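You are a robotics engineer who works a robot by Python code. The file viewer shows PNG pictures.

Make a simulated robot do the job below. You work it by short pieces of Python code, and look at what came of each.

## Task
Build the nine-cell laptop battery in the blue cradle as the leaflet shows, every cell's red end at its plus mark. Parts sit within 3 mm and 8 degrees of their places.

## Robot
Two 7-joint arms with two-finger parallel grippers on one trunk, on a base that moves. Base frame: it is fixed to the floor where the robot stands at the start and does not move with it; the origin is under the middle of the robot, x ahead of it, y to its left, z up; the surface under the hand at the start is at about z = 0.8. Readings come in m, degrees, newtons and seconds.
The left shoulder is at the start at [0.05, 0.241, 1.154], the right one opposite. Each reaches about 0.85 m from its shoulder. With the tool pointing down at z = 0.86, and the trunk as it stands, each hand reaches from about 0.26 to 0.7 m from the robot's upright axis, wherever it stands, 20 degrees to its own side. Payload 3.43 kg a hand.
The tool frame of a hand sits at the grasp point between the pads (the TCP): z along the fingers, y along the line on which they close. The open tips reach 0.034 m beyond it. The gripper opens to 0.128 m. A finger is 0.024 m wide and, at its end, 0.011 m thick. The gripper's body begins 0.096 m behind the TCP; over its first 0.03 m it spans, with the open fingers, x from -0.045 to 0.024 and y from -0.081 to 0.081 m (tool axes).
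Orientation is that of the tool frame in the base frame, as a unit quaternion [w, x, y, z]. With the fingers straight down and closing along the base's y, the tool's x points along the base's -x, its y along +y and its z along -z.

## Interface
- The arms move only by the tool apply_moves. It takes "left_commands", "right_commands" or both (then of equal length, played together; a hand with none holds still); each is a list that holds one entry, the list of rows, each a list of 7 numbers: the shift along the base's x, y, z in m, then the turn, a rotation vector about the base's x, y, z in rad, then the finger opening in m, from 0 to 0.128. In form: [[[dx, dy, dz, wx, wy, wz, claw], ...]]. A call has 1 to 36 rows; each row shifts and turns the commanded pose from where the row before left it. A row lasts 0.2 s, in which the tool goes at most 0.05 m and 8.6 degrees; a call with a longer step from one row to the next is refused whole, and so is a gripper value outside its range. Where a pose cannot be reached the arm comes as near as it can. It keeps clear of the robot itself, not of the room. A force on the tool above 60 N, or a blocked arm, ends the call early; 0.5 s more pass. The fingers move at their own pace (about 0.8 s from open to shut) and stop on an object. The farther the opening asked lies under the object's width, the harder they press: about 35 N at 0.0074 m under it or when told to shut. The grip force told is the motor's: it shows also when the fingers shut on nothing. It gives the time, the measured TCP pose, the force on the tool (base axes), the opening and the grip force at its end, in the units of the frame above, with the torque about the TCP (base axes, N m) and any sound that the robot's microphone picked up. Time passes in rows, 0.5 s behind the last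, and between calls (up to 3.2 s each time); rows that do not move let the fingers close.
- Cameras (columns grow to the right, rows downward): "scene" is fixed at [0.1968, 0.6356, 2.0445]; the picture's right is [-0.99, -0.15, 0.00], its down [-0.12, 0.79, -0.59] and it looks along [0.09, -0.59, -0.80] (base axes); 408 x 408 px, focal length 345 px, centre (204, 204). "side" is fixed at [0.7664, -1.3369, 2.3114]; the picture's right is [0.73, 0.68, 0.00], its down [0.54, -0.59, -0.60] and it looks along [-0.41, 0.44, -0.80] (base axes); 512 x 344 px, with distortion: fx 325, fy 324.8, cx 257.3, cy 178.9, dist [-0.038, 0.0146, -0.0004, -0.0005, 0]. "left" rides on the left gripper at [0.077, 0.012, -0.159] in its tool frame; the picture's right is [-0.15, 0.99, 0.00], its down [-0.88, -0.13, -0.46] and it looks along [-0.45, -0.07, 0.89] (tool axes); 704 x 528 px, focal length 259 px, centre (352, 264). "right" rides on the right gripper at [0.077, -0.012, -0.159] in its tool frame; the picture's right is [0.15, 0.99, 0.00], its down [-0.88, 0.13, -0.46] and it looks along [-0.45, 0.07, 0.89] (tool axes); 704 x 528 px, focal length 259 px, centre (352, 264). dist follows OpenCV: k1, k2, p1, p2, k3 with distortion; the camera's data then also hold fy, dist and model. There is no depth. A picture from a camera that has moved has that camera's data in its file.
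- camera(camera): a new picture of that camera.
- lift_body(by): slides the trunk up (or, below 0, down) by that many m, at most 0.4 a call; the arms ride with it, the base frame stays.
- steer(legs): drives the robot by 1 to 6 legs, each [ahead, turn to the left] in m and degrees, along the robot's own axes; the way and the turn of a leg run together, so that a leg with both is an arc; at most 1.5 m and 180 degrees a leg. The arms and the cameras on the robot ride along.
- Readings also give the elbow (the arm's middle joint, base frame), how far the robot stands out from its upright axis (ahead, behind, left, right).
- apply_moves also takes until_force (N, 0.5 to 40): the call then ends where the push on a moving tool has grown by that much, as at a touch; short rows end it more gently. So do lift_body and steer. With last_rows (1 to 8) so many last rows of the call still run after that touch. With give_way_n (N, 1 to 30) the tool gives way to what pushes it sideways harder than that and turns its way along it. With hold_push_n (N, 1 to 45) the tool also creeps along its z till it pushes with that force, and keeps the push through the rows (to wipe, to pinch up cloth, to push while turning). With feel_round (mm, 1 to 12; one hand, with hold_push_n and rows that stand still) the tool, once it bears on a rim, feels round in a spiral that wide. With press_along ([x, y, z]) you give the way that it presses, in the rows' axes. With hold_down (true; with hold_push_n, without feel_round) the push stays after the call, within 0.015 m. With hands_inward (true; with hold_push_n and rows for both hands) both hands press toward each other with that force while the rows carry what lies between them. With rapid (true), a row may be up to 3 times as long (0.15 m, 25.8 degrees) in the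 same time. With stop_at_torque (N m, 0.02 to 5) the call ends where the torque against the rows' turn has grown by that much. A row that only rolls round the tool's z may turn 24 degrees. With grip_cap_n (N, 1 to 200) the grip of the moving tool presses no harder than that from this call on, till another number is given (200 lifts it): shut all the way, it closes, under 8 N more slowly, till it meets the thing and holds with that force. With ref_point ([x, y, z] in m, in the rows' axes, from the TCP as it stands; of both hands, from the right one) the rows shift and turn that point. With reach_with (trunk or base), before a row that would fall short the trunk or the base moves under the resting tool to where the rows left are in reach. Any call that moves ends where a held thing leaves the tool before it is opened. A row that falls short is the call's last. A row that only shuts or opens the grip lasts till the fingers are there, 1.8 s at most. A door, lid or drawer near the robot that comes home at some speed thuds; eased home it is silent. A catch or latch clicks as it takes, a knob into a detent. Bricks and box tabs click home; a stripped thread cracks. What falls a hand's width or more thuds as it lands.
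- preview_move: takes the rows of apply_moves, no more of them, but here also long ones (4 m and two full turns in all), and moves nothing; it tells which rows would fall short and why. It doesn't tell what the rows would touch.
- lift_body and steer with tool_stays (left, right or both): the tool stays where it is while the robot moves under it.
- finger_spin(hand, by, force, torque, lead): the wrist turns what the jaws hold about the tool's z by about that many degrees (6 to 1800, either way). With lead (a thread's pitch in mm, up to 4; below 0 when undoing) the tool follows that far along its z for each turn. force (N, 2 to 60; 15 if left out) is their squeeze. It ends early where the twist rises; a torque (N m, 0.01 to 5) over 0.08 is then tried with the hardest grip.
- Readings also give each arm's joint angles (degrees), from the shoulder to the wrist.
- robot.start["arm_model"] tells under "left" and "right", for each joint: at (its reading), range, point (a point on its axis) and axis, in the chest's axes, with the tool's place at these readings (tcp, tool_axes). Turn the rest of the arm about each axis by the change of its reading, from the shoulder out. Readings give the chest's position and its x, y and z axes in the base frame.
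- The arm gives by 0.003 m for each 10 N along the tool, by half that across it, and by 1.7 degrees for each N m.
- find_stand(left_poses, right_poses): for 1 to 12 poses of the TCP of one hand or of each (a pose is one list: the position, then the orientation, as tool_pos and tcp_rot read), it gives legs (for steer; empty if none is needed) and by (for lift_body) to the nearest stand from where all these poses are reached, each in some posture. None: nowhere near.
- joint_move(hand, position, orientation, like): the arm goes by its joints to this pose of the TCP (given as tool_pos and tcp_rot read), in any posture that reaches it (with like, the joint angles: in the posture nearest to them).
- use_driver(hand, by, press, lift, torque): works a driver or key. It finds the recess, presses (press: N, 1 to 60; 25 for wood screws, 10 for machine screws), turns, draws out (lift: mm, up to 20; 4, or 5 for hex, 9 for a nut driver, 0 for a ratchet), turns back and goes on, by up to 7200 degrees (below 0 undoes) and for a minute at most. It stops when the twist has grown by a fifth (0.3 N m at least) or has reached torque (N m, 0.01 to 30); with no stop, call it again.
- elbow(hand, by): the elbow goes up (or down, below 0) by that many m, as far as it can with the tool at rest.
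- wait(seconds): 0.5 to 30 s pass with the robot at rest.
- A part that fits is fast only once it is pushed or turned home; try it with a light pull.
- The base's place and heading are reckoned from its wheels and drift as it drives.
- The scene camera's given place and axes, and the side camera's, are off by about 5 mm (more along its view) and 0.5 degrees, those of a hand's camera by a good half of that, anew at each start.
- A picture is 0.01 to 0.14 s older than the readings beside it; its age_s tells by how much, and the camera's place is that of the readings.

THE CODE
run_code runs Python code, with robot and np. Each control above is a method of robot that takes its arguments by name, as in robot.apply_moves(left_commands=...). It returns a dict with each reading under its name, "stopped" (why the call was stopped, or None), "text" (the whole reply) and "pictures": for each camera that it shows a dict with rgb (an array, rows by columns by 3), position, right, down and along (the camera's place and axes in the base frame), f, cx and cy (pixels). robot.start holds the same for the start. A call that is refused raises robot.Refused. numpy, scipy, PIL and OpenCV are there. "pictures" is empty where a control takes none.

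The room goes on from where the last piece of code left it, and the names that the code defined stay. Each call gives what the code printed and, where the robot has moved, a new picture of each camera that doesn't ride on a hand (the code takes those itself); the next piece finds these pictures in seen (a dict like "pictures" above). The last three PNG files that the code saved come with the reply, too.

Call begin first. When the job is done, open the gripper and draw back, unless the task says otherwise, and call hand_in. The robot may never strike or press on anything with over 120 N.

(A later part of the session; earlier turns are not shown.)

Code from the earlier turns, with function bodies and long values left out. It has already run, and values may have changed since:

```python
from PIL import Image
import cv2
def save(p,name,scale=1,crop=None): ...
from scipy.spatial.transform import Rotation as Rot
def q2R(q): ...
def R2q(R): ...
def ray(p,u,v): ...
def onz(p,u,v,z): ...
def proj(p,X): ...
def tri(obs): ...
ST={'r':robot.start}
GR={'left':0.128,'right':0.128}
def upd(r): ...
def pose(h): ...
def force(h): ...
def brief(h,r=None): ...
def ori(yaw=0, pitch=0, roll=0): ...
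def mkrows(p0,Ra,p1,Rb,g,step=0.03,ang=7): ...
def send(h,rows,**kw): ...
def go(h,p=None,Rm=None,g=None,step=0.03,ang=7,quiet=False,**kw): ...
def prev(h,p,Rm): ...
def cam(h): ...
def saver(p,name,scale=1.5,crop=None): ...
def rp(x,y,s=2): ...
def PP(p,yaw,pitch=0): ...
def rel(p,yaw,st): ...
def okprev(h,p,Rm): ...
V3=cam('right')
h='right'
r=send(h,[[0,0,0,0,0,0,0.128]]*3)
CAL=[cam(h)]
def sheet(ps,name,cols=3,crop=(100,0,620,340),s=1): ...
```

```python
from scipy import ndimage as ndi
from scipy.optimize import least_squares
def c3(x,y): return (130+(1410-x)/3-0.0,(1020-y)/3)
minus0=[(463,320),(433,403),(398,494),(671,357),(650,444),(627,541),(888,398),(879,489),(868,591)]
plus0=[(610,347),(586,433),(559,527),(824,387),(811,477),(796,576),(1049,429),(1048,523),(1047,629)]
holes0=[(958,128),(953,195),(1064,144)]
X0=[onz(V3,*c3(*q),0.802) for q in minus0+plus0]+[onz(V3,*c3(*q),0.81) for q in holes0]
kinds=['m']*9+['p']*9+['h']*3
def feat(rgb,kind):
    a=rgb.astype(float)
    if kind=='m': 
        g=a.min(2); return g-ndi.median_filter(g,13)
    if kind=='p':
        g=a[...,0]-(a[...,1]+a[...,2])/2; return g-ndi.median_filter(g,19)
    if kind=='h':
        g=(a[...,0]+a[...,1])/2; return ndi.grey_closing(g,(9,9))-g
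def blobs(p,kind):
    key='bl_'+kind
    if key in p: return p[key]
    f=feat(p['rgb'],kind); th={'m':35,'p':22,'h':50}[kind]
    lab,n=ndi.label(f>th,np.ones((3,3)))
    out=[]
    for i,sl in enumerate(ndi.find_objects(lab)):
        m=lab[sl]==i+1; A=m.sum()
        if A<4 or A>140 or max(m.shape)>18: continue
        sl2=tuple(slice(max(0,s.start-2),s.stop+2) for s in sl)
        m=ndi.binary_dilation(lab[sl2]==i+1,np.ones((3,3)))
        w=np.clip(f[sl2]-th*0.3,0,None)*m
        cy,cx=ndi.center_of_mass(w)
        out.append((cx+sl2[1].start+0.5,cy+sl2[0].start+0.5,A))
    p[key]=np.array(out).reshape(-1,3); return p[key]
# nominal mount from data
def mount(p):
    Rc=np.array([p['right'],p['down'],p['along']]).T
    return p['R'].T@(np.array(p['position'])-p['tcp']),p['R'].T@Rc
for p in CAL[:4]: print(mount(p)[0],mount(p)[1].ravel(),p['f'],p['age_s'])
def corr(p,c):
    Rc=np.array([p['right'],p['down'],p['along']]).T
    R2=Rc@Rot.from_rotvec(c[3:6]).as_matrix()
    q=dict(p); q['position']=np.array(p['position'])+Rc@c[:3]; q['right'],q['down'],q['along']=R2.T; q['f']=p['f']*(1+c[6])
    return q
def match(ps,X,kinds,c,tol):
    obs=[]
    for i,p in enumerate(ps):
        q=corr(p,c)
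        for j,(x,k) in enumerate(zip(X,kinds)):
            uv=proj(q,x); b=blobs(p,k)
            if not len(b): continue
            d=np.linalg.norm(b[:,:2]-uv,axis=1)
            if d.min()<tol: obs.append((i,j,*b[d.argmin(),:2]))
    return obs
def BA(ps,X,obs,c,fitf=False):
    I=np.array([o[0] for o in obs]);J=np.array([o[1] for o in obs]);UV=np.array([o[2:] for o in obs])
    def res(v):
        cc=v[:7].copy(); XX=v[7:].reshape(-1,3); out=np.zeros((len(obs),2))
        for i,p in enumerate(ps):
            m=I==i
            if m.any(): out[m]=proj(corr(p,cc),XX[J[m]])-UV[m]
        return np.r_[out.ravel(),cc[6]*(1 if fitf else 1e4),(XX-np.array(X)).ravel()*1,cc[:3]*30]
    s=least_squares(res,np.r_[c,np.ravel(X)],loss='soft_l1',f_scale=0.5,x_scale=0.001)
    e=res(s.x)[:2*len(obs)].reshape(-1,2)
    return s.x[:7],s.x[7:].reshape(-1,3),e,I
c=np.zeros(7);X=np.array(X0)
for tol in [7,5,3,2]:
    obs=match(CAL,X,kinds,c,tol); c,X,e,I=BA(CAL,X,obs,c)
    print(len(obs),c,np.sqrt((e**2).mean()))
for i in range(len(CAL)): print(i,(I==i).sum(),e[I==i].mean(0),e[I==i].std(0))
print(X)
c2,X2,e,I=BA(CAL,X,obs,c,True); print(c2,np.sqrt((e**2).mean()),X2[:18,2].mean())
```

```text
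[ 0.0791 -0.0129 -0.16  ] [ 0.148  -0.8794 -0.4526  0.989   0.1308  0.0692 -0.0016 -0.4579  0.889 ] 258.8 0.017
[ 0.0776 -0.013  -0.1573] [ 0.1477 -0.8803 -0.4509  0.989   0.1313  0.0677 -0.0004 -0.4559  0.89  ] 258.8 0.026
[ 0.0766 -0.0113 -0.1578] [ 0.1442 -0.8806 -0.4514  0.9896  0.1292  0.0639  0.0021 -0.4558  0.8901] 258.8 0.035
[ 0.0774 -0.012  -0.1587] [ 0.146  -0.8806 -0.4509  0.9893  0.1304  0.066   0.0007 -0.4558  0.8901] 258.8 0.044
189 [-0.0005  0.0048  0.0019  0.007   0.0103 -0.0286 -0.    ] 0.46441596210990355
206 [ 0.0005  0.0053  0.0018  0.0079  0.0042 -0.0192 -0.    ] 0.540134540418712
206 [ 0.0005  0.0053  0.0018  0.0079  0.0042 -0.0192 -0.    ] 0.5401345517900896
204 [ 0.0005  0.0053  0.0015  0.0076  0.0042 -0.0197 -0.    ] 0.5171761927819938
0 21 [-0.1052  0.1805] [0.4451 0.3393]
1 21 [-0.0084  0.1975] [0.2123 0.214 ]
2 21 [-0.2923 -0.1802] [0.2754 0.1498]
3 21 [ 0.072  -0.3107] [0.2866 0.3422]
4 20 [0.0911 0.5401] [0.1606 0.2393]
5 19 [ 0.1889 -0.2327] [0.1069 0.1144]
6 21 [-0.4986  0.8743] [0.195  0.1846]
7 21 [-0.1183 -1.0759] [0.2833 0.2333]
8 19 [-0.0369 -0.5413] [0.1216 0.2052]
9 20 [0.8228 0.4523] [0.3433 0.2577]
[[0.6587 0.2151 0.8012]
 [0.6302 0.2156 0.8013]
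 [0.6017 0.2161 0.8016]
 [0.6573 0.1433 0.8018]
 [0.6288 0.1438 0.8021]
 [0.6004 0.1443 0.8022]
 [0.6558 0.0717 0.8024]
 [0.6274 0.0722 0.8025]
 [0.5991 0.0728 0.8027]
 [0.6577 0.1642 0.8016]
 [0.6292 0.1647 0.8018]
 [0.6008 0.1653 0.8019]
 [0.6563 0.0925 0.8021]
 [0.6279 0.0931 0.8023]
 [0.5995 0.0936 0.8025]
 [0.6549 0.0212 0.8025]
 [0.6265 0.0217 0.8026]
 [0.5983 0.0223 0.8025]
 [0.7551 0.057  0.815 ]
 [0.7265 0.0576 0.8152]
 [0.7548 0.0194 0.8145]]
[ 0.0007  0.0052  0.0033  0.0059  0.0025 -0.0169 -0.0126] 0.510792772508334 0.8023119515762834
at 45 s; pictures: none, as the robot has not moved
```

```python
h='right'
def settle(h,n=2): return send(h,[[0,0,0,0,0,0,GR[h]]]*n)
go(h,[0.60,0.10,0.95],ori(-180),quiet=True)
go(h,[0.58,0.05,0.95],ori(-90),quiet=True)
for p,y,pi,ro in [([0.60,-0.02,0.93],-90,0,0),([0.56,0.16,0.93],-90,0,0),([0.68,0.05,0.95],-90,0,0),([0.60,0.10,0.92],-90,25,0),([0.62,0.10,0.92],-90,-25,0),([0.60,0.10,0.92],-45,0,20),([0.55,0.21,0.95],0,0,0),([0.58,0.12,0.92],0,30,0),([0.62,0.14,0.92],0,0,25),([0.63,0.08,0.92],0,0,-18),([0.70,-0.02,0.95],0,0,0),([0.58,-0.03,0.95],0,0,0),([0.72,0.05,0.92],0,0,0)]:
    if not okprev(h,p,ori(y,pi,ro)): continue
    go(h,p,ori(y,pi,ro),quiet=True); settle(h)
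    CAL.append(cam(h))
print(len(CAL))
for tol in [5,3,2.5]:
    obs=match(CAL,X,kinds,c,tol); c,X,e,I=BA(CAL,X,obs,c)
    print(len(obs),c,np.sqrt((e**2).mean()))
for i in range(len(CAL)): print(i,(I==i).sum(),e[I==i].mean(0),e[I==i].std(0),mount(CAL[i])[0])
print(X)
c2,X2,e,I=BA(CAL,X,obs,c,True); print(c2,np.sqrt((e**2).mean()),X2[:18,2].mean())
sheet(CAL[10:],'a.png')
```

```text
23
446 [ 0.0005  0.0029  0.0043  0.0026 -0.0007 -0.004  -0.    ] 0.584402681061028
447 [ 0.0005  0.0029  0.0043  0.0025 -0.0007 -0.004  -0.    ] 0.5840166938924168
447 [ 0.0005  0.0029  0.0043  0.0025 -0.0007 -0.004  -0.    ] 0.5840166937917961
0 21 [0.0162 0.5034] [0.3182 0.3165] [ 0.0791 -0.0129 -0.16  ]
1 21 [0.1773 0.5016] [0.1554 0.1265] [ 0.0776 -0.013  -0.1573]
2 21 [ 0.0749 -0.0493] [0.1219 0.0898] [ 0.0766 -0.0113 -0.1578]
3 21 [ 0.4324 -0.1466] [0.3772 0.2445] [ 0.0774 -0.012  -0.1587]
4 20 [0.1513 0.9093] [0.0744 0.1382] [ 0.0775 -0.012  -0.1584]
5 19 [-0.0342 -0.7715] [0.0986 0.1047] [ 0.0763 -0.0107 -0.1596]
6 21 [-0.4319  0.9463] [0.2122 0.2371] [ 0.0774 -0.0101 -0.1601]
7 21 [-0.1245 -0.9028] [0.1627 0.1513] [ 0.0766 -0.0111 -0.1585]
8 20 [-0.1491 -0.535 ] [0.1439 0.4162] [ 0.0765 -0.0099 -0.158 ]
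9 21 [0.9588 0.7427] [0.3491 0.2608] [ 0.0783 -0.0127 -0.1579]
10 15 [0.1771 0.1362] [0.1148 0.194 ] [ 0.0768 -0.0126 -0.1593]
11 18 [ 0.518  -0.0039] [0.0449 0.1075] [ 0.0763 -0.0131 -0.1602]
12 21 [-0.7473  0.0611] [0.1799 0.2906] [ 0.0765 -0.0109 -0.1592]
13 19 [0.477  0.3129] [0.2    0.2834] [ 0.0774 -0.0118 -0.1581]
14 19 [ 0.0912 -0.4241] [0.067  0.1785] [ 0.0774 -0.0122 -0.1603]
15 19 [-0.5461  0.2688] [0.1296 0.1599] [ 0.0773 -0.011  -0.1585]
16 14 [0.5757 0.5432] [0.5146 0.1692] [ 0.0771 -0.0117 -0.1587]
17 20 [-0.0395 -1.2199] [0.5233 0.2843] [ 0.0763 -0.0114 -0.1594]
18 17 [-0.0551 -0.7133] [0.3001 0.4496] [ 0.0771 -0.0123 -0.159 ]
19 19 [-0.8222 -0.1839] [0.1745 0.136 ] [ 0.0774 -0.0123 -0.1601]
20 21 [0.085  0.1649] [0.1696 0.1374] [ 0.0762 -0.0106 -0.1592]
21 18 [-0.8609  0.2018] [0.4199 0.2074] [ 0.0783 -0.0103 -0.1581]
22 21 [-0.1688 -1.0113] [0.1604 0.0998] [ 0.0768 -0.0131 -0.1584]
[[0.6596 0.2129 0.8032]
 [0.6317 0.2141 0.8029]
 [0.6037 0.2149 0.8031]
 [0.6571 0.1424 0.8033]
 [0.6292 0.1435 0.8034]
 [0.6012 0.1446 0.8035]
 [0.6546 0.0722 0.8034]
 [0.6267 0.0732 0.8035]
 [0.5988 0.0741 0.8036]
 [0.6579 0.163  0.8031]
 [0.6299 0.1641 0.8033]
 [0.602  0.1651 0.8033]
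 [0.6554 0.0926 0.8032]
 [0.6274 0.0936 0.8031]
 [0.5996 0.0947 0.8036]
 [0.653  0.0224 0.8035]
 [0.625  0.0233 0.8037]
 [0.5971 0.0243 0.8036]
 [0.7519 0.0561 0.8161]
 [0.7239 0.0572 0.8163]
 [0.7507 0.0193 0.816 ]]
[ 0.0005  0.0029  0.0047  0.0026 -0.0008 -0.004  -0.0017] 0.5840431398023229 0.8033815912553854
at 79 s; pictures: scene, side, a.png
```

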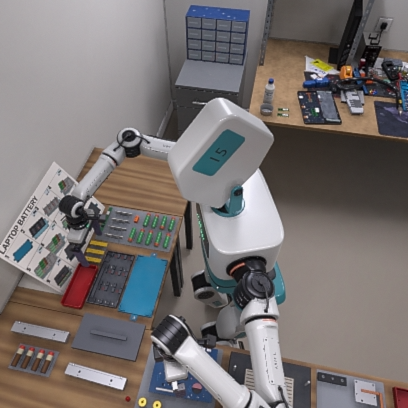

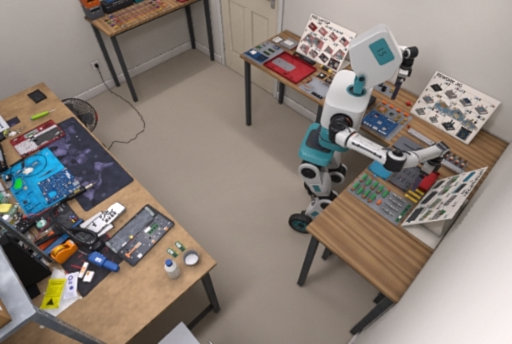

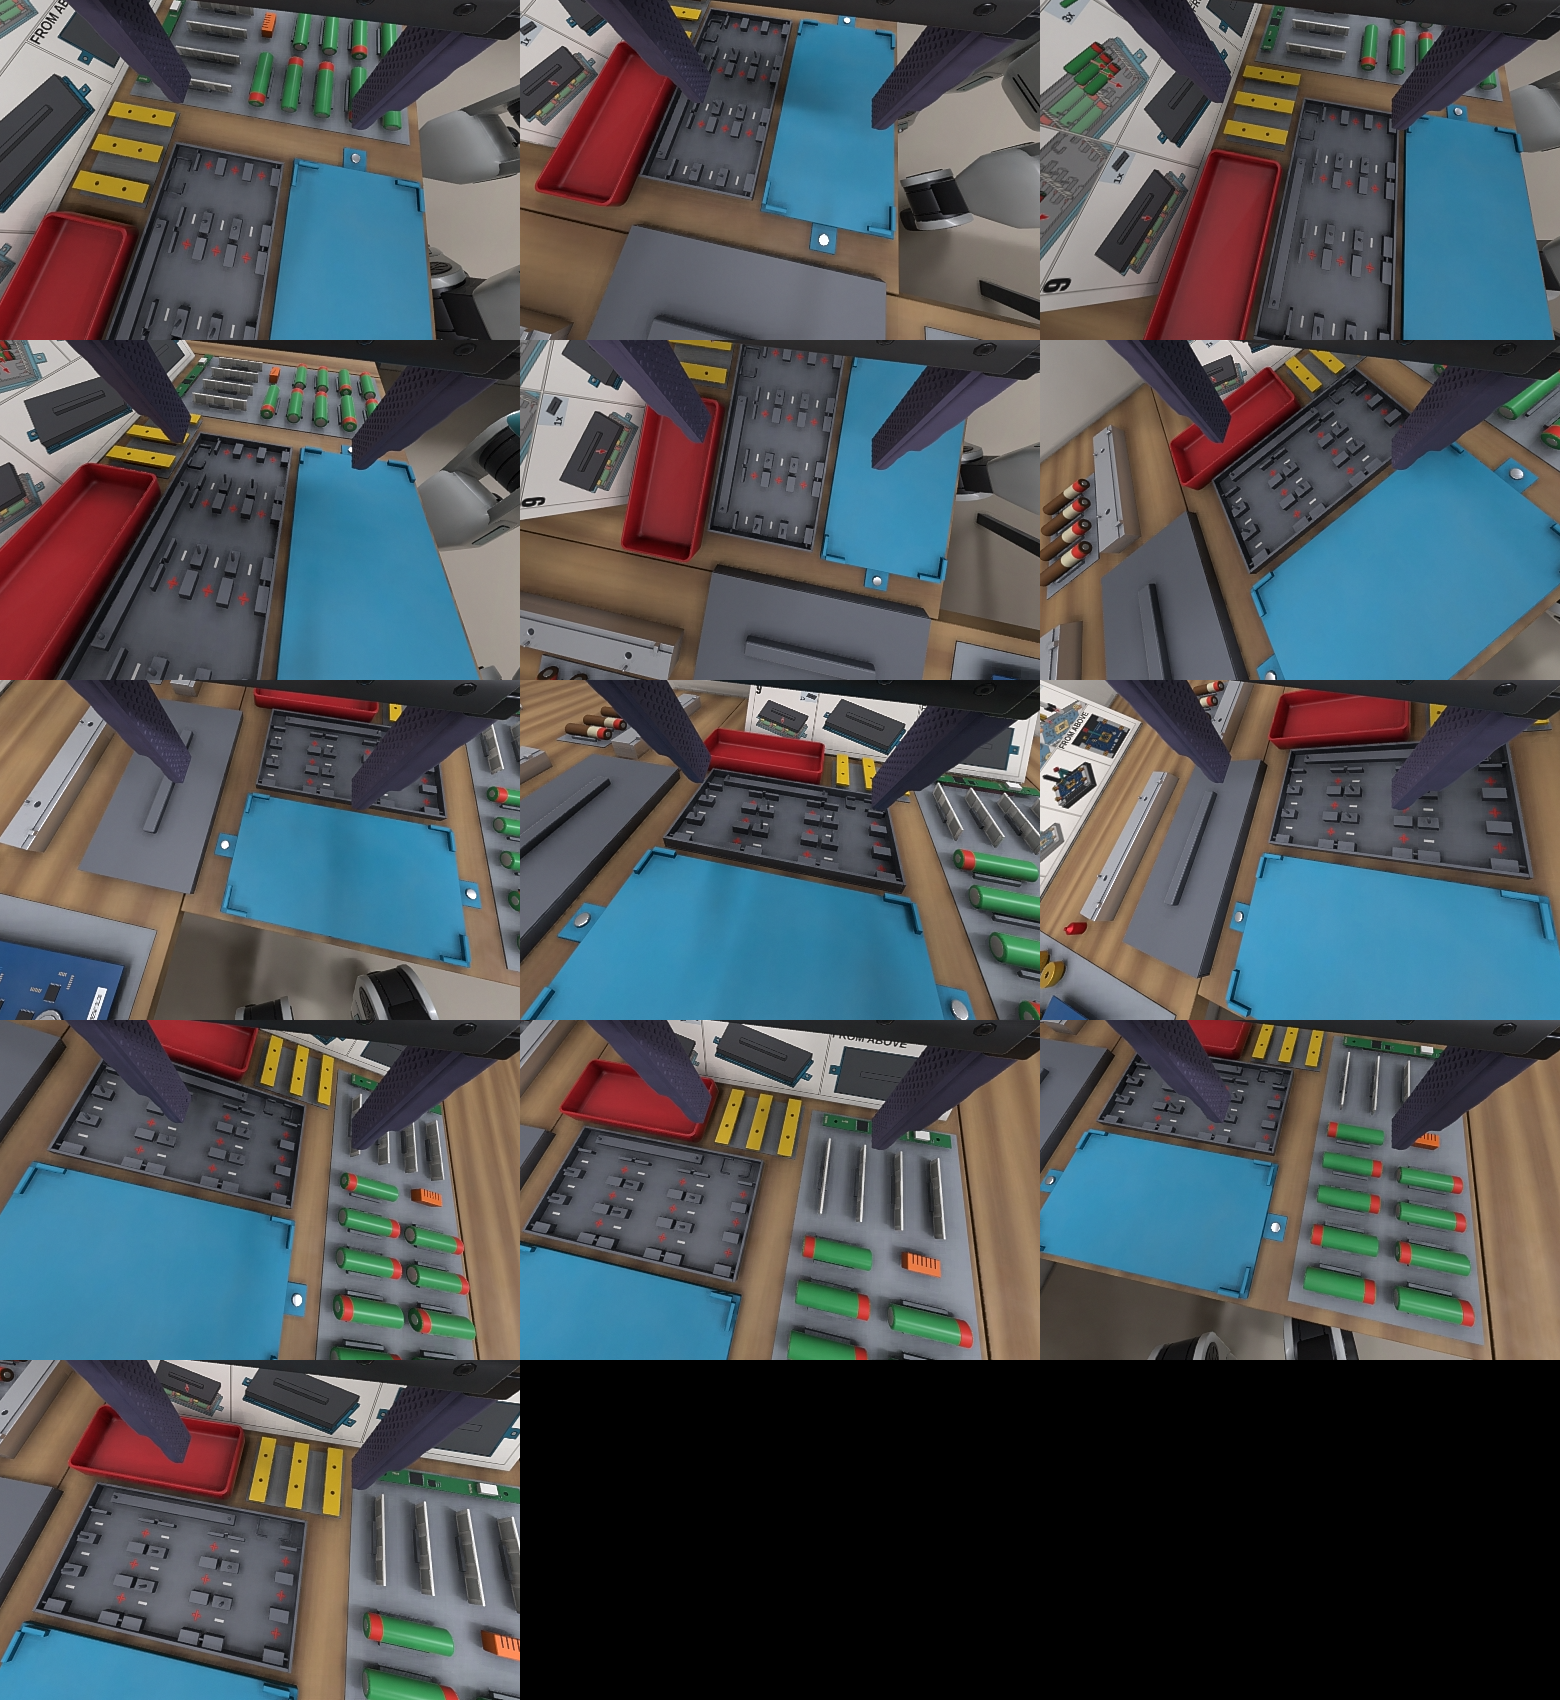

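```python
CC={'right':c.copy()}
def camR(p): return np.array([p['right'],p['down'],p['along']]).T
ms=[mount(p) for p in CAL]
Mt=np.mean([m[0] for m in ms],0); MR=Rot.from_matrix([m[1] for m in ms]).mean().as_matrix()
print(Mt,MR, np.std([m[0] for m in ms],0), np.std([Rot.from_matrix(m[1]@MR.T).as_rotvec(degrees=True) for m in ms],0))
def fromtcp(p,wt=1.0):
    q=dict(p); pos=p['tcp']+p['R']@Mt; Rc=p['R']@MR
    q['position']=wt*pos+(1-wt)*np.array(p['position'])
    Rm=Rot.from_matrix([Rc,camR(p)]).mean([wt+1e-9,1-wt+1e-9]).as_matrix()
    q['right'],q['down'],q['along']=Rm.T
    return q
for wt in [0,0.3,0.5,0.7,1]:
    ps=[fromtcp(p,wt) for p in CAL]
    c2,X2,e,I=BA(ps,X,obs,c); print(wt,c2,np.sqrt((e**2).mean()),X2[:18].mean(0))
```

```text
[ 0.0771 -0.0117 -0.1589] [[ 0.1466 -0.8806 -0.4506]
 [ 0.9892  0.1304  0.067 ]
 [-0.0002 -0.4555  0.8902]] [0.0007 0.001  0.0009] [0.0844 0.068  0.0734]
0 [ 0.0005  0.0029  0.0043  0.0026 -0.0007 -0.004  -0.    ] 0.5856950196662193 [0.6283 0.1186 0.8033]
0.3 [ 0.0002  0.0023  0.0043  0.0007  0.0004 -0.0034  0.    ] 0.45843866738988515 [0.6284 0.1187 0.8033]
0.5 [-0.      0.0019  0.0044 -0.0005  0.0012 -0.003   0.    ] 0.41549904953854166 [0.6284 0.1188 0.8032]
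0.7 [-0.0003  0.0015  0.0044 -0.0017  0.0022 -0.0026  0.    ] 0.41982515597233205 [0.6284 0.1189 0.8031]
1 [-0.0008  0.0009  0.0043 -0.0034  0.0041 -0.0019  0.    ] 0.5108657583449489 [0.6285 0.119  0.803 ]
at 79 s; pictures: none, as the robot has not moved
```

```python
ps=[fromtcp(p,0.55) for p in CAL]
cR,XL,e,I=BA(ps,X,obs,c); CC['right']=cR
def fix(p): return corr(fromtcp(p,0.55),CC['right'])
def pnp(q,Xs,UV,sp=0.0005,sr=0.001):
    def res(v):
        return np.r_[((proj(corr(q,np.r_[v,0]),Xs)-UV)/0.25).ravel(),v[:3]/sp,v[3:]/sr]
    s=least_squares(res,np.zeros(6),x_scale=0.001,loss='soft_l1',f_scale=1.5)
    return corr(q,np.r_[s.x,0]),s.x,np.sqrt((s.fun[:-6]**2).mean())*0.25
CF=[]
for it in range(3):
    CF=[]
    for i,p in enumerate(CAL):
        o=[a for a in obs if a[0]==i]
        q,v,rm=pnp(fix(p),XL[[a[1] for a in o]],np.array([a[2:] for a in o])); CF.append(q)
    XL=np.array([tri([(CF[a[0]],a[2],a[3]) for a in obs if a[1]==j])[0] for j in range(len(XL))])
print(XL,rm)
from PIL import ImageDraw
def ortho(p,z,xr,yr,res=0.0002,fr=None):
    xs=np.arange(xr[1],xr[0],-res)-res/2; ys=np.arange(yr[1],yr[0],-res)-res/2
    XX,YY=np.meshgrid(xs,ys,indexing='ij')
    P=np.stack([XX,YY,np.full_like(XX,z)],-1)
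    if fr is not None: P=W(fr,P)
    uv=proj(p,P)-0.5
    return cv2.remap(p['rgb'],uv[...,0].astype(np.float32),uv[...,1].astype(np.float32),cv2.INTER_CUBIC)
def W(fr,P):
    P=np.array(P,float); c_,s_=np.cos(np.radians(fr[2])),np.sin(np.radians(fr[2]))
    o=P.copy(); o[...,0]=fr[0]+c_*P[...,0]-s_*P[...,1]; o[...,1]=fr[1]+s_*P[...,0]+c_*P[...,1]; return o
def Wi(fr,P):
    P=np.array(P,float); c_,s_=np.cos(np.radians(fr[2])),np.sin(np.radians(fr[2]))
    o=P.copy(); dx=P[...,0]-fr[0]; dy=P[...,1]-fr[1]; o[...,0]=c_*dx+s_*dy; o[...,1]=-s_*dx+c_*dy; return o
def grid(im,xr,yr,res,step=0.01,gain=1.0,lines=False):
    im=Image.fromarray(np.clip(im*gain,0,255).astype(np.uint8)); d=ImageDraw.Draw(im)
    for x in np.arange(np.ceil(xr[0]/step)*step,xr[1],step):
        v=(xr[1]-x)/res; d.line([(0,v),(14,v)],fill=(255,255,0)); d.text((16,v-5),'%.0f'%(x*1000),fill=(255,255,0))
        for y in np.arange(np.ceil(yr[0]/step)*step,yr[1],step):
            u=(yr[1]-y)/res; d.line([(u-1,v),(u+1,v)],fill=(0,255,255)); d.line([(u,v-1),(u,v+1)],fill=(0,255,255))
    for y in np.arange(np.ceil(yr[0]/step)*step,yr[1],step):
        u=(yr[1]-y)/res; d.line([(u,0),(u,14)],fill=(255,255,0)); d.text((u-8,16),'%.0f'%(y*1000),fill=(255,255,0))
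    return np.array(im)
def omed(ps,z,xr,yr,res=0.0002,fr=None):
    return np.median([ortho(p,z,xr,yr,res,fr) for p in ps],0)
# shell frame
M=XL[:18]; cen=M.mean(0)
d=(XL[0:3].mean(0)-XL[6:9].mean(0))+(XL[9:12].mean(0)-XL[15:18].mean(0)); th=np.degrees(np.arctan2(-d[0],d[1]))
FS=(cen[0],cen[1],th); print(FS); print(Wi(FS,XL[:18])*1000)
xr=(-0.06,0.08);yr=(-0.125,0.125)
for z,n in [(0.809,'a'),(0.812,'b')]:
    save(grid(omed([CF[i] for i in (0,1,3,4,5,6,7,8,9,12,22)],z,xr,yr,0.00017,FS),xr,yr,0.00017,gain=1.8),n+'.png')
```

```text
[[0.6597 0.2131 0.803 ]
 [0.6318 0.2141 0.8031]
 [0.6038 0.215  0.8031]
 [0.6572 0.1427 0.8031]
 [0.6293 0.1437 0.8032]
 [0.6013 0.1447 0.8032]
 [0.6547 0.0725 0.8033]
 [0.6268 0.0734 0.8033]
 [0.5988 0.0743 0.8034]
 [0.658  0.1632 0.8033]
 [0.63   0.1643 0.8032]
 [0.6021 0.1653 0.8032]
 [0.6556 0.0928 0.8032]
 [0.6275 0.0938 0.803 ]
 [0.5996 0.0949 0.8033]
 [0.653  0.0227 0.8034]
 [0.625  0.0236 0.8034]
 [0.5972 0.0247 0.8033]
 [0.7519 0.0565 0.816 ]
 [0.7241 0.0575 0.816 ]
 [0.7506 0.0197 0.816 ]] 0.08398006814486925
(np.float64(0.6284069583004475), np.float64(0.11882612287634761), np.float64(-2.029843557127794))
[[ 27.9607  95.3645 803.0204]
 [ -0.0296  95.3299 803.0518]
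 [-28.0113  95.2704 803.1063]
 [ 27.9713  24.8303 803.1015]
 [ -0.0196  24.8791 803.1544]
 [-28.0006  24.9299 803.1955]
 [ 27.9288 -45.3554 803.2951]
 [ -0.0345 -45.4087 803.2835]
 [-28.0116 -45.5526 803.4311]
 [ 27.9739  45.4122 803.2863]
 [  0.0154  45.4609 803.2197]
 [-27.9377  45.4913 803.1795]
 [ 28.0726 -25.041  803.1756]
 [ -0.034  -25.0125 803.0091]
 [-27.9325 -24.9327 803.2963]
 [ 27.973  -95.2181 803.3836]
 [  0.0121 -95.2403 803.3741]
 [-27.8964 -95.2072 803.3416]]
at 79 s; pictures: a.png, b.png
```

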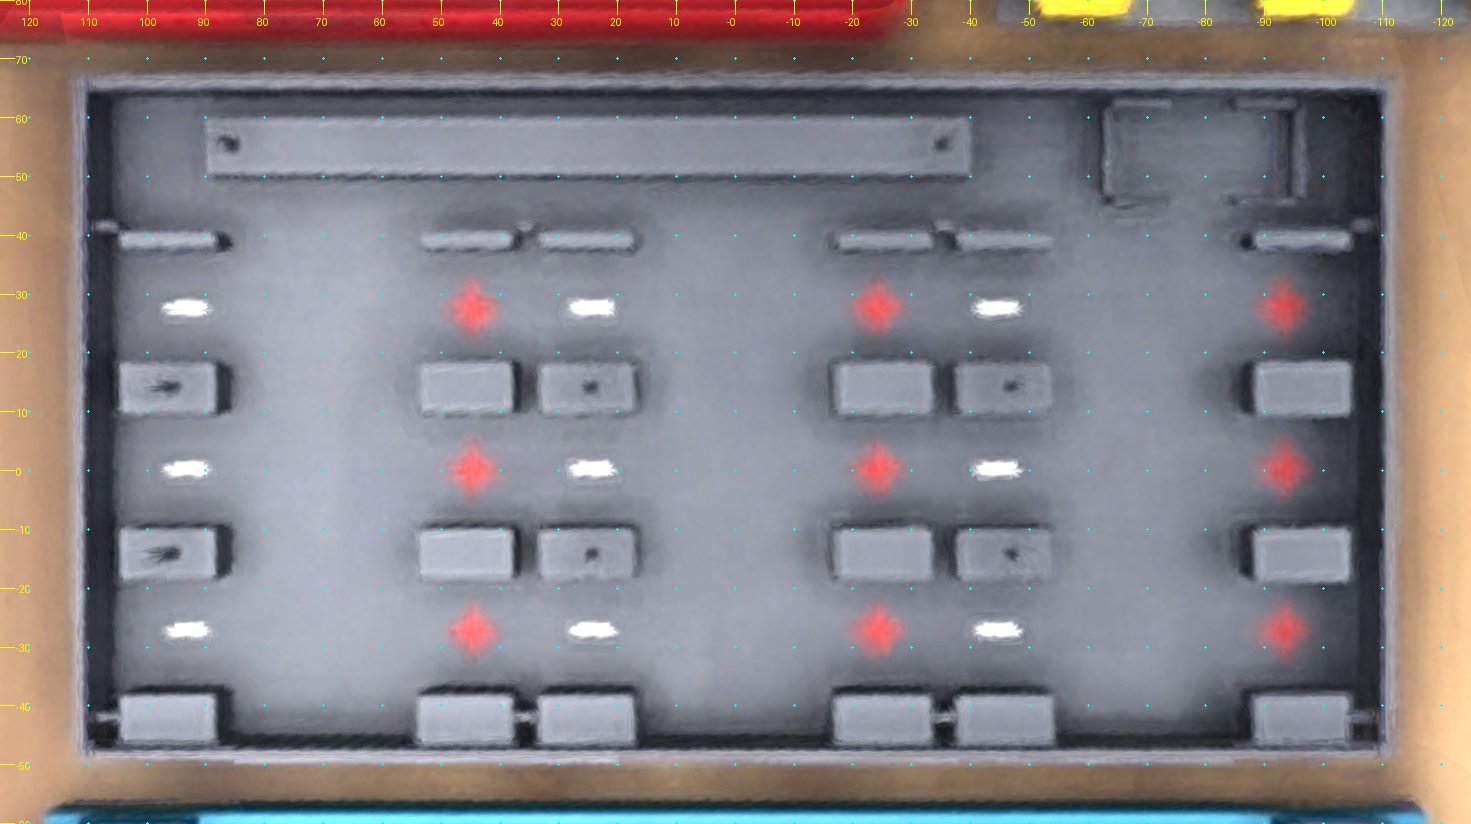

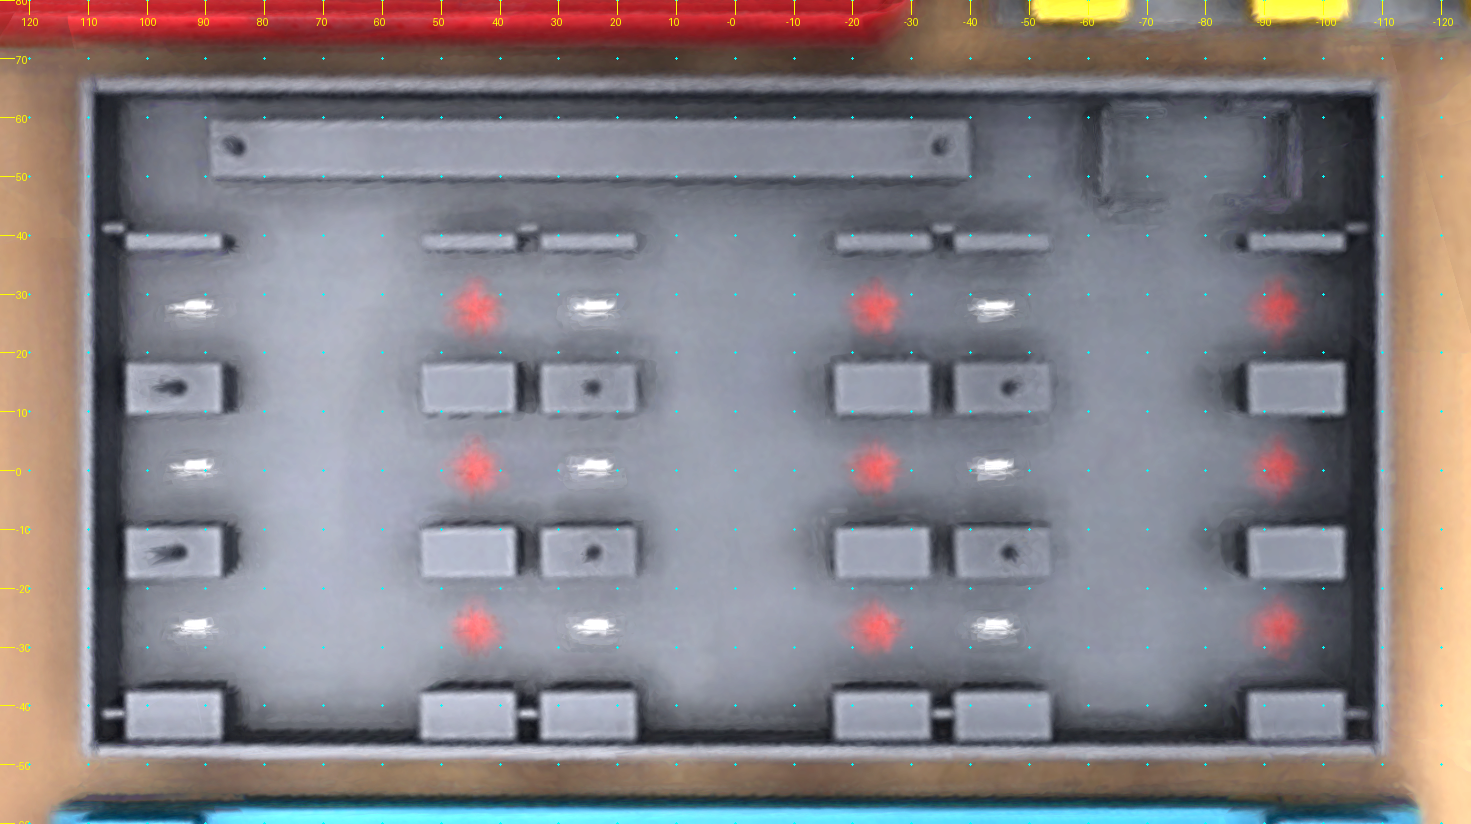

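```python
h='right'
CMD={}
def shot(h='right'):
    return fix(cam(h))
def look(p,y,pi=0,ro=0,h='right'):
    if not okprev(h,p,ori(y,pi,ro)): return None
    go(h,p,ori(y,pi,ro),quiet=True); settle(h); return shot(h)
def refine(q,XX,kk,tol=2.5):
    o=match([q],XX,kk,np.zeros(7),tol)
    if len(o)<4: return q
    q2,v,rm=pnp(q,XX[[a[1] for a in o]],np.array([a[2:] for a in o])); print('pnp',len(o),np.round(v*1000,2),round(rm,2)); return q2
CR=[]
for p,y in [([0.55,0.06,0.90],0),([0.55,0.20,0.90],0),([0.56,0.13,0.92],0),([0.51,0.17,0.90],-90),([0.51,0.02,0.90],-90),([0.47,0.13,0.91],-180)]:
    q=look(p,y)
    if q: CR.append(refine(q,XL,kinds))
FC=(0.497,0.125,-2.0)
xr=(-0.075,0.075);yr=(-0.145,0.145)
for z,n in [(0.806,'a'),(0.811,'b')]:
    save(grid(omed(CR+[CF[i] for i in (2,3,5,11)],z,xr,yr,0.0002,FC),xr,yr,0.0002,gain=1.2),n+'.png')
sheet(CR,'c.png')
```

```text
pnp 14 [ 0.31  0.2  -0.55 -0.42  0.53  0.68] 0.33
pnp 13 [-0.54 -0.29  0.31  0.17  0.03  0.24] 0.61
pnp 16 [ 0.53  0.   -0.14 -0.03  0.67 -0.51] 0.25
pnp 16 [ 0.26  0.33 -0.15 -1.46  0.18  0.1 ] 0.47
pnp 18 [-0.31 -0.28 -0.19 -0.11  0.24 -0.29] 0.14
pnp 10 [-0.2  -0.1  -0.04  0.04  0.17 -0.47] 0.08
at 94 s; pictures: scene, side, a.png, b.png, c.png
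```

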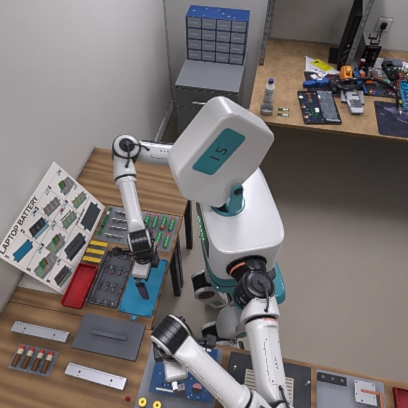

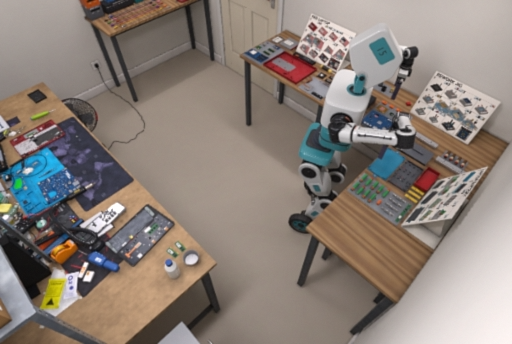

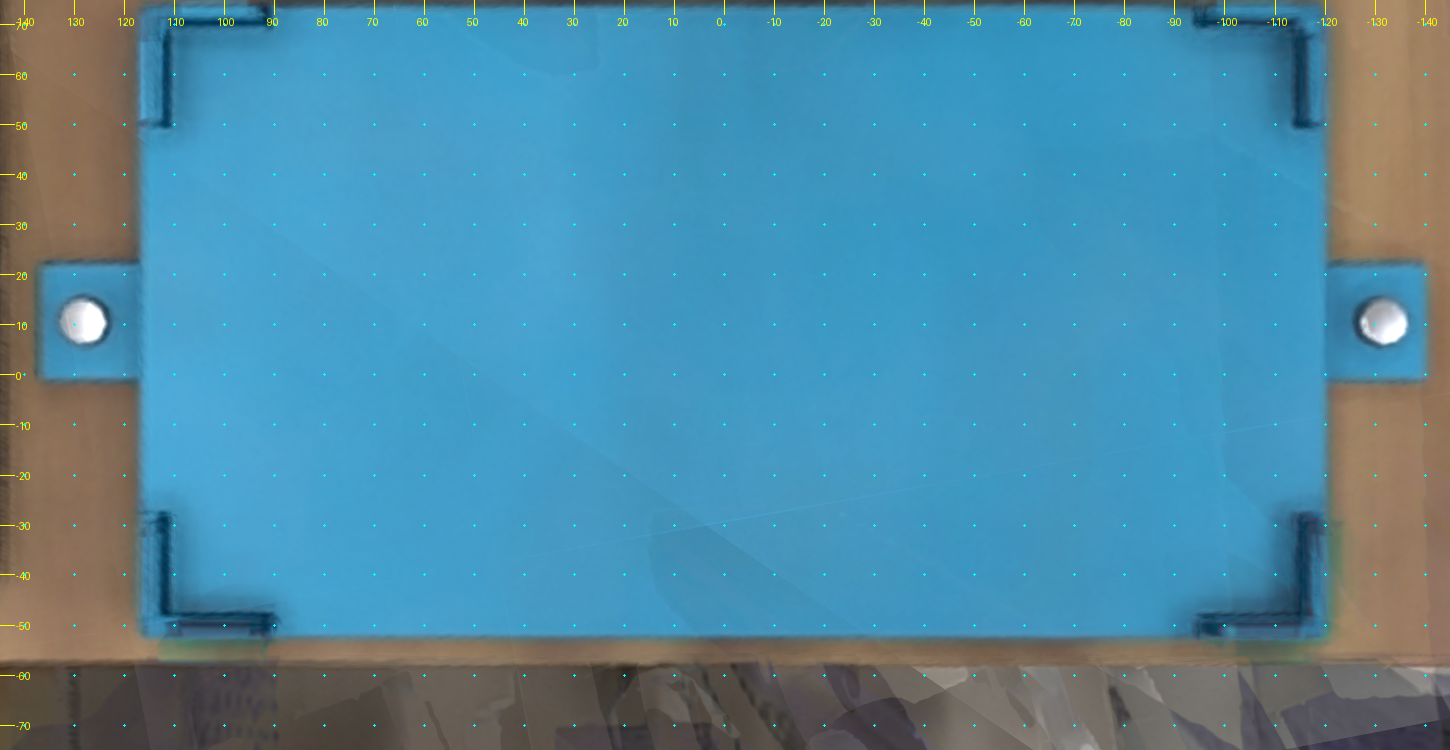

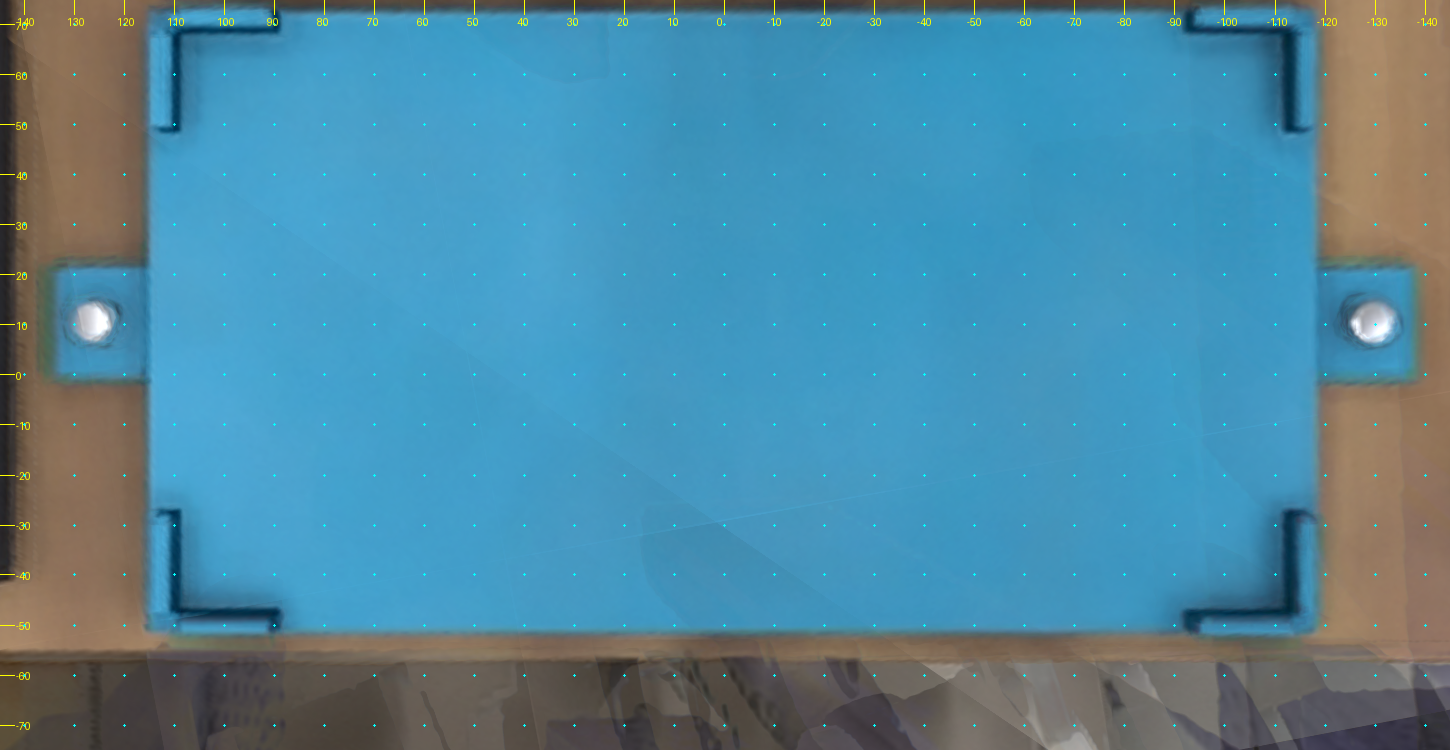

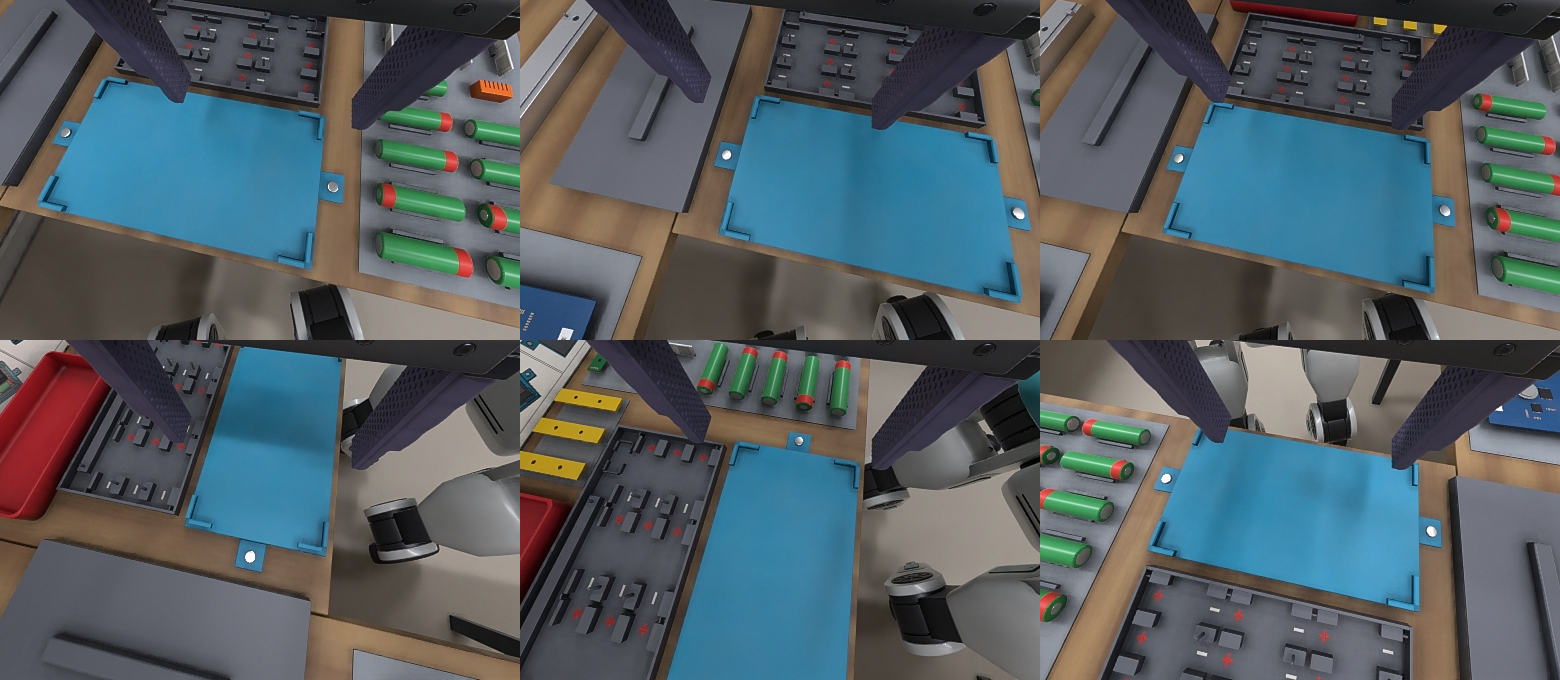

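```python
def zsweep(ps,fr,xr,yr,zs,res=0.0004):
    out=[]
    for z in zs:
        ims=np.array([ortho(p,z,xr,yr,res,fr).astype(np.float32) for p in ps])
        ims=ims-ims.mean((1,2),keepdims=True)
        med=np.median(ims,0); out.append(np.abs(ims-med).mean())
    out=np.array(out); return zs[out.argmin()],np.round(out,1)
def strip(ps,fr,xr,yr,zs,res=0.0001,gain=1.5,step=0.005,cols=4):
    ims=[]
    for z in zs:
        im=Image.fromarray(grid(omed(ps,z,xr,yr,res,fr),xr,yr,res,step,gain)); ImageDraw.Draw(im).text((40,40),'z=%.4f'%z,fill=(255,0,255)); ims.append(np.array(im))
    while len(ims)%cols: ims.append(ims[0]*0)
    return np.vstack([np.hstack(ims[i:i+cols]) for i in range(0,len(ims),cols)])
zs=np.arange(0.800,0.826,0.001)
G=[CF[i] for i in (0,1,3,4,5,6,7,8,9,12,22)]
print('wall near',zsweep(G,FS,(-0.051,-0.044),(-0.01,0.01),zs))
print('wall left',zsweep(G,FS,(0.02,0.032),(0.107,0.113),zs))
print('block',zsweep(G,FS,(0.007,0.021),(-0.036,-0.014),zs))
print('rail',zsweep(G,FS,(0.048,0.062),(-0.042,-0.02),zs))
GC=CR+[CF[i] for i in (2,3,5,11)]
print('plate',zsweep(GC,FC,(0.025,0.045),(0.112,0.122),zs))
print('plate',zsweep(GC,FC,(-0.025,-0.005),(-0.125,-0.115),zs))
print('bolt',zsweep(GC,FC,(0.004,0.017),(0.122,0.135),zs))
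save(strip(G,FS,(0.04,0.072),(0.08,0.116),[0.808,0.809,0.810,0.811,0.812,0.813,0.814,0.815]),'a.png')
save(strip(GC,FC,(0.045,0.078),(0.085,0.122),[0.804,0.805,0.806,0.807,0.808,0.809,0.810,0.811]),'b.png')
```

```text
wall near (np.float64(0.8150000000000001), array([17.3, 17.7, 17.9, 18. , 17.9, 17.4, 16.8, 15.8, 14.7, 13.3, 12. , 10.6,  9.2,  7.7,  6.4,  5.9,  6.3,  7.5,  9. , 10.5, 11.8, 12.7, 13.3,
       13.4, 13.2, 12.7], dtype=float32))
wall left (np.float64(0.8250000000000001), array([11.5, 11.1, 10.9, 11.1, 11.8, 12.6, 13.6, 14.6, 15.2, 15.3, 14.7, 13.5, 11.8,  9.9,  8.1,  7.1,  7.3,  7.6,  6.9,  6.2,  5.8,  5.4,  5. ,
        4.6,  4.1,  3.6], dtype=float32))
block (np.float64(0.812), array([10.9, 10.5, 10.1,  9.7,  9.2,  8.7,  8.2,  7.7,  7.1,  6.6,  6. ,  5.5,  5.2,  5.3,  5.9,  6.5,  7.1,  7.6,  8.1,  8.5,  8.9,  9.3,  9.7,
       10.1, 10.5, 10.8], dtype=float32))
rail (np.float64(0.811), array([ 9. ,  8.8,  8.6,  8.3,  8. ,  7.6,  7.1,  6.6,  6. ,  5.4,  4.9,  4.5,  4.6,  4.9,  5.3,  5.8,  6.3,  6.8,  7.2,  7.6,  8.1,  8.7,  9.3,
       10. , 10.6, 11.1], dtype=float32))
plate (np.float64(0.809), array([13.1, 13. , 12.8, 12.4, 11.8, 11.1, 10.3,  9.4,  8.4,  7.9,  8.3,  9. ,  9.6, 10.1, 10.4, 10.5, 10.4, 10.2, 10. ,  9.8,  9.7,  9.7,  9.6,
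        9.5,  9.5,  9.5], dtype=float32))
plate (np.float64(0.8230000000000001), array([10.8, 11.3, 11.5, 11.7, 11.8, 11.8, 11.6, 11.4, 11.1, 10.8, 10.5, 10.2,  9.9,  9.6,  9.3,  8.9,  8.4,  7.7,  7.2,  6.8,  6.4,  6.1,  5.9,
        5.8,  6. ,  6.7], dtype=float32))
bolt (np.float64(0.8250000000000001), array([28.4, 27.6, 26.9, 26.1, 25.2, 24.5, 24.6, 25.7, 27.5, 29.1, 30.5, 31.7, 32.6, 33. , 33. , 32.7, 32.1, 31.5, 30.7, 29.7, 28.7, 27.6, 26.7,
       25.9, 25. , 24.2], dtype=float32))
at 94 s; pictures: a.png, b.png
```

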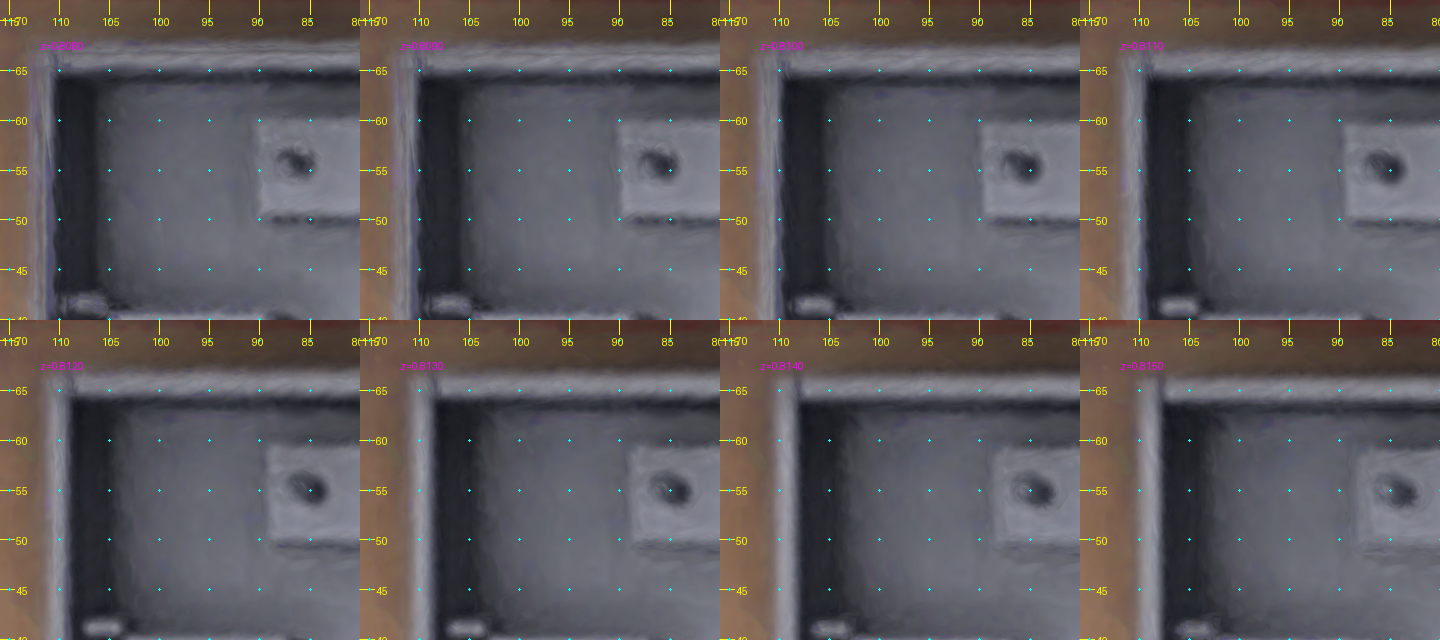

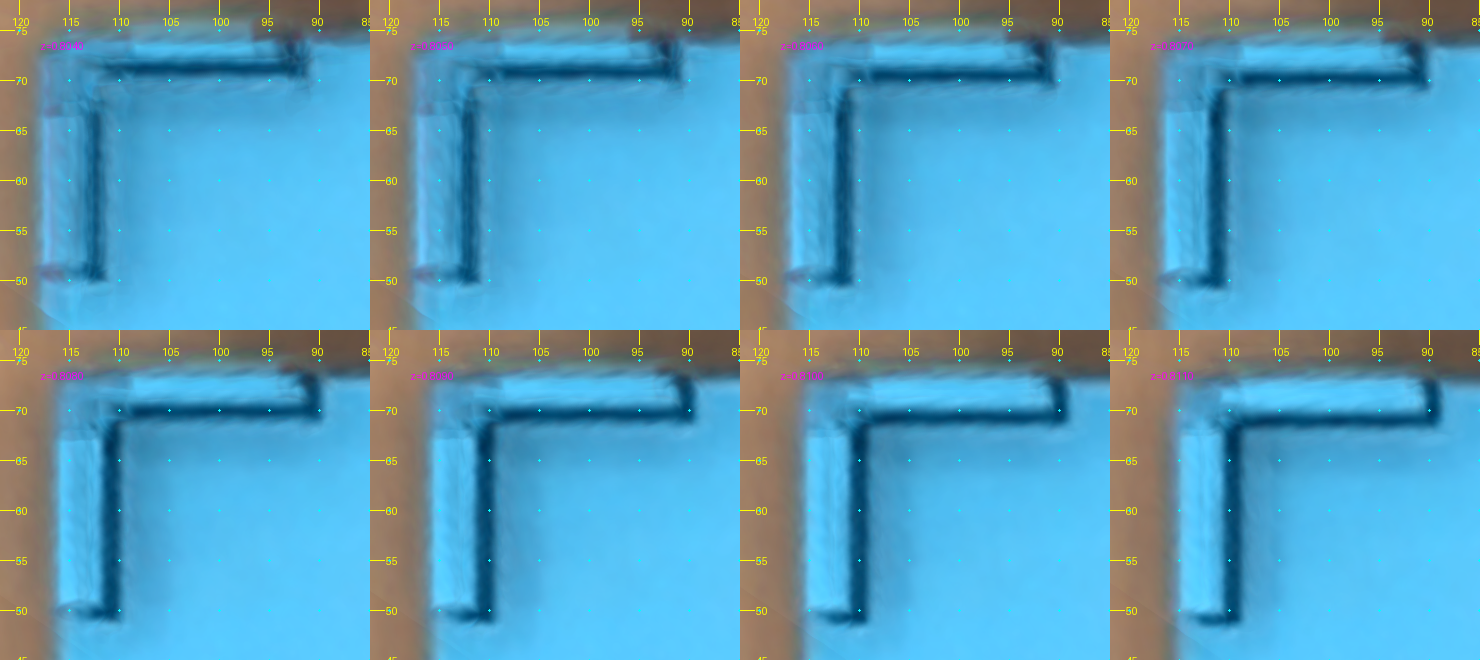

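```python
h='right'
go(h,[0.52,0.13,0.93],ori(-90),quiet=True); go(h,[0.55,0.13,0.90],ori(0),quiet=True)
def toolcam(p):
    q=dict(p); q['position']=Mt.copy(); q['right'],q['down'],q['along']=MR.T; q['f']=258.8
    return corr(q,CC['right'])
def over(p,lines,crop,s=8,gain=1.0,rot=True):
    im=Image.fromarray(np.clip(p['rgb']*float(gain),0,255).astype(np.uint8)).crop(crop); im=im.resize((im.width*s,im.height*s),Image.BICUBIC); d=ImageDraw.Draw(im)
    for L_ in lines:
        uv=(proj(p,np.array(L_,float))-crop[:2])*s
        if len(uv)==1: d.ellipse([*(uv[0]-2),*(uv[0]+2)],fill=(255,0,255))
        else: d.line([tuple(a) for a in uv],fill=(255,0,255))
    return np.array(im.rotate(180) if rot else im)
def fingerlines(w):
    out=[]
    for s in (1,-1):
        y=s*w/2
        out.append([[0.012,y,-0.02],[0.012,y,0.034],[-0.012,y,0.034],[-0.012,y,-0.02]])
        out.append([[0.012,y,0.034],[0.012,y+s*0.011,0.034],[0.012,y+s*0.011,0.02]])
    return out
FI=[]
for g in (0.128,0.06,0.02,0.0):
    GR[h]=g; settle(h,3); brief(h); p=cam(h); FI.append((toolcam(p),ST['r']['right_gripper_width']))
save(over(FI[0][0],fingerlines(FI[0][1]),(220,180,500,300),5),'a.png')
save(np.hstack([over(f,fingerlines(w),(320,200,410,300),8) for f,w in FI[2:]]),'b.png')
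save(over(FI[1][0],fingerlines(FI[1][1]),(280,180,450,300),8),'c.png')
```

```text
right t 100.7 pos [0.5491, 0.1297, 0.9003] rot [ 0.   0.2 -0.2] F [0.2, -0.4, 0.3] M [0.0, -0.03, 0.03] w 0.128 gf 0.0 stop None
   >> right joints allow a turn about the tool's z of: [250.0, -90.0]
right t 102.1 pos [0.5491, 0.1298, 0.9003] rot [ 0.   0.2 -0.2] F [0.2, 0.8, 0.5] M [0.01, -0.01, 0.01] w 0.0602 gf 0.1 stop None
   >> right joints allow a turn about the tool's z of: [250.0, -90.0]
right t 103.3 pos [0.5491, 0.1297, 0.9003] rot [ 0.   0.2 -0.2] F [-0.8, 0.6, 0.6] M [0.04, 0.02, 0.0] w 0.0203 gf 0.0 stop None
   >> right joints allow a turn about the tool's z of: [250.0, -90.0]
right t 104.5 pos [0.5491, 0.1298, 0.9003] rot [ 0.   0.2 -0.2] F [-0.3, 0.0, -0.1] M [0.0, 0.0, 0.01] w 0.0002 gf 26.0 stop None
   >> right joints allow a turn about the tool's z of: [250.0, -90.0]
at 105 s; pictures: scene, side, a.png, b.png, c.png
```

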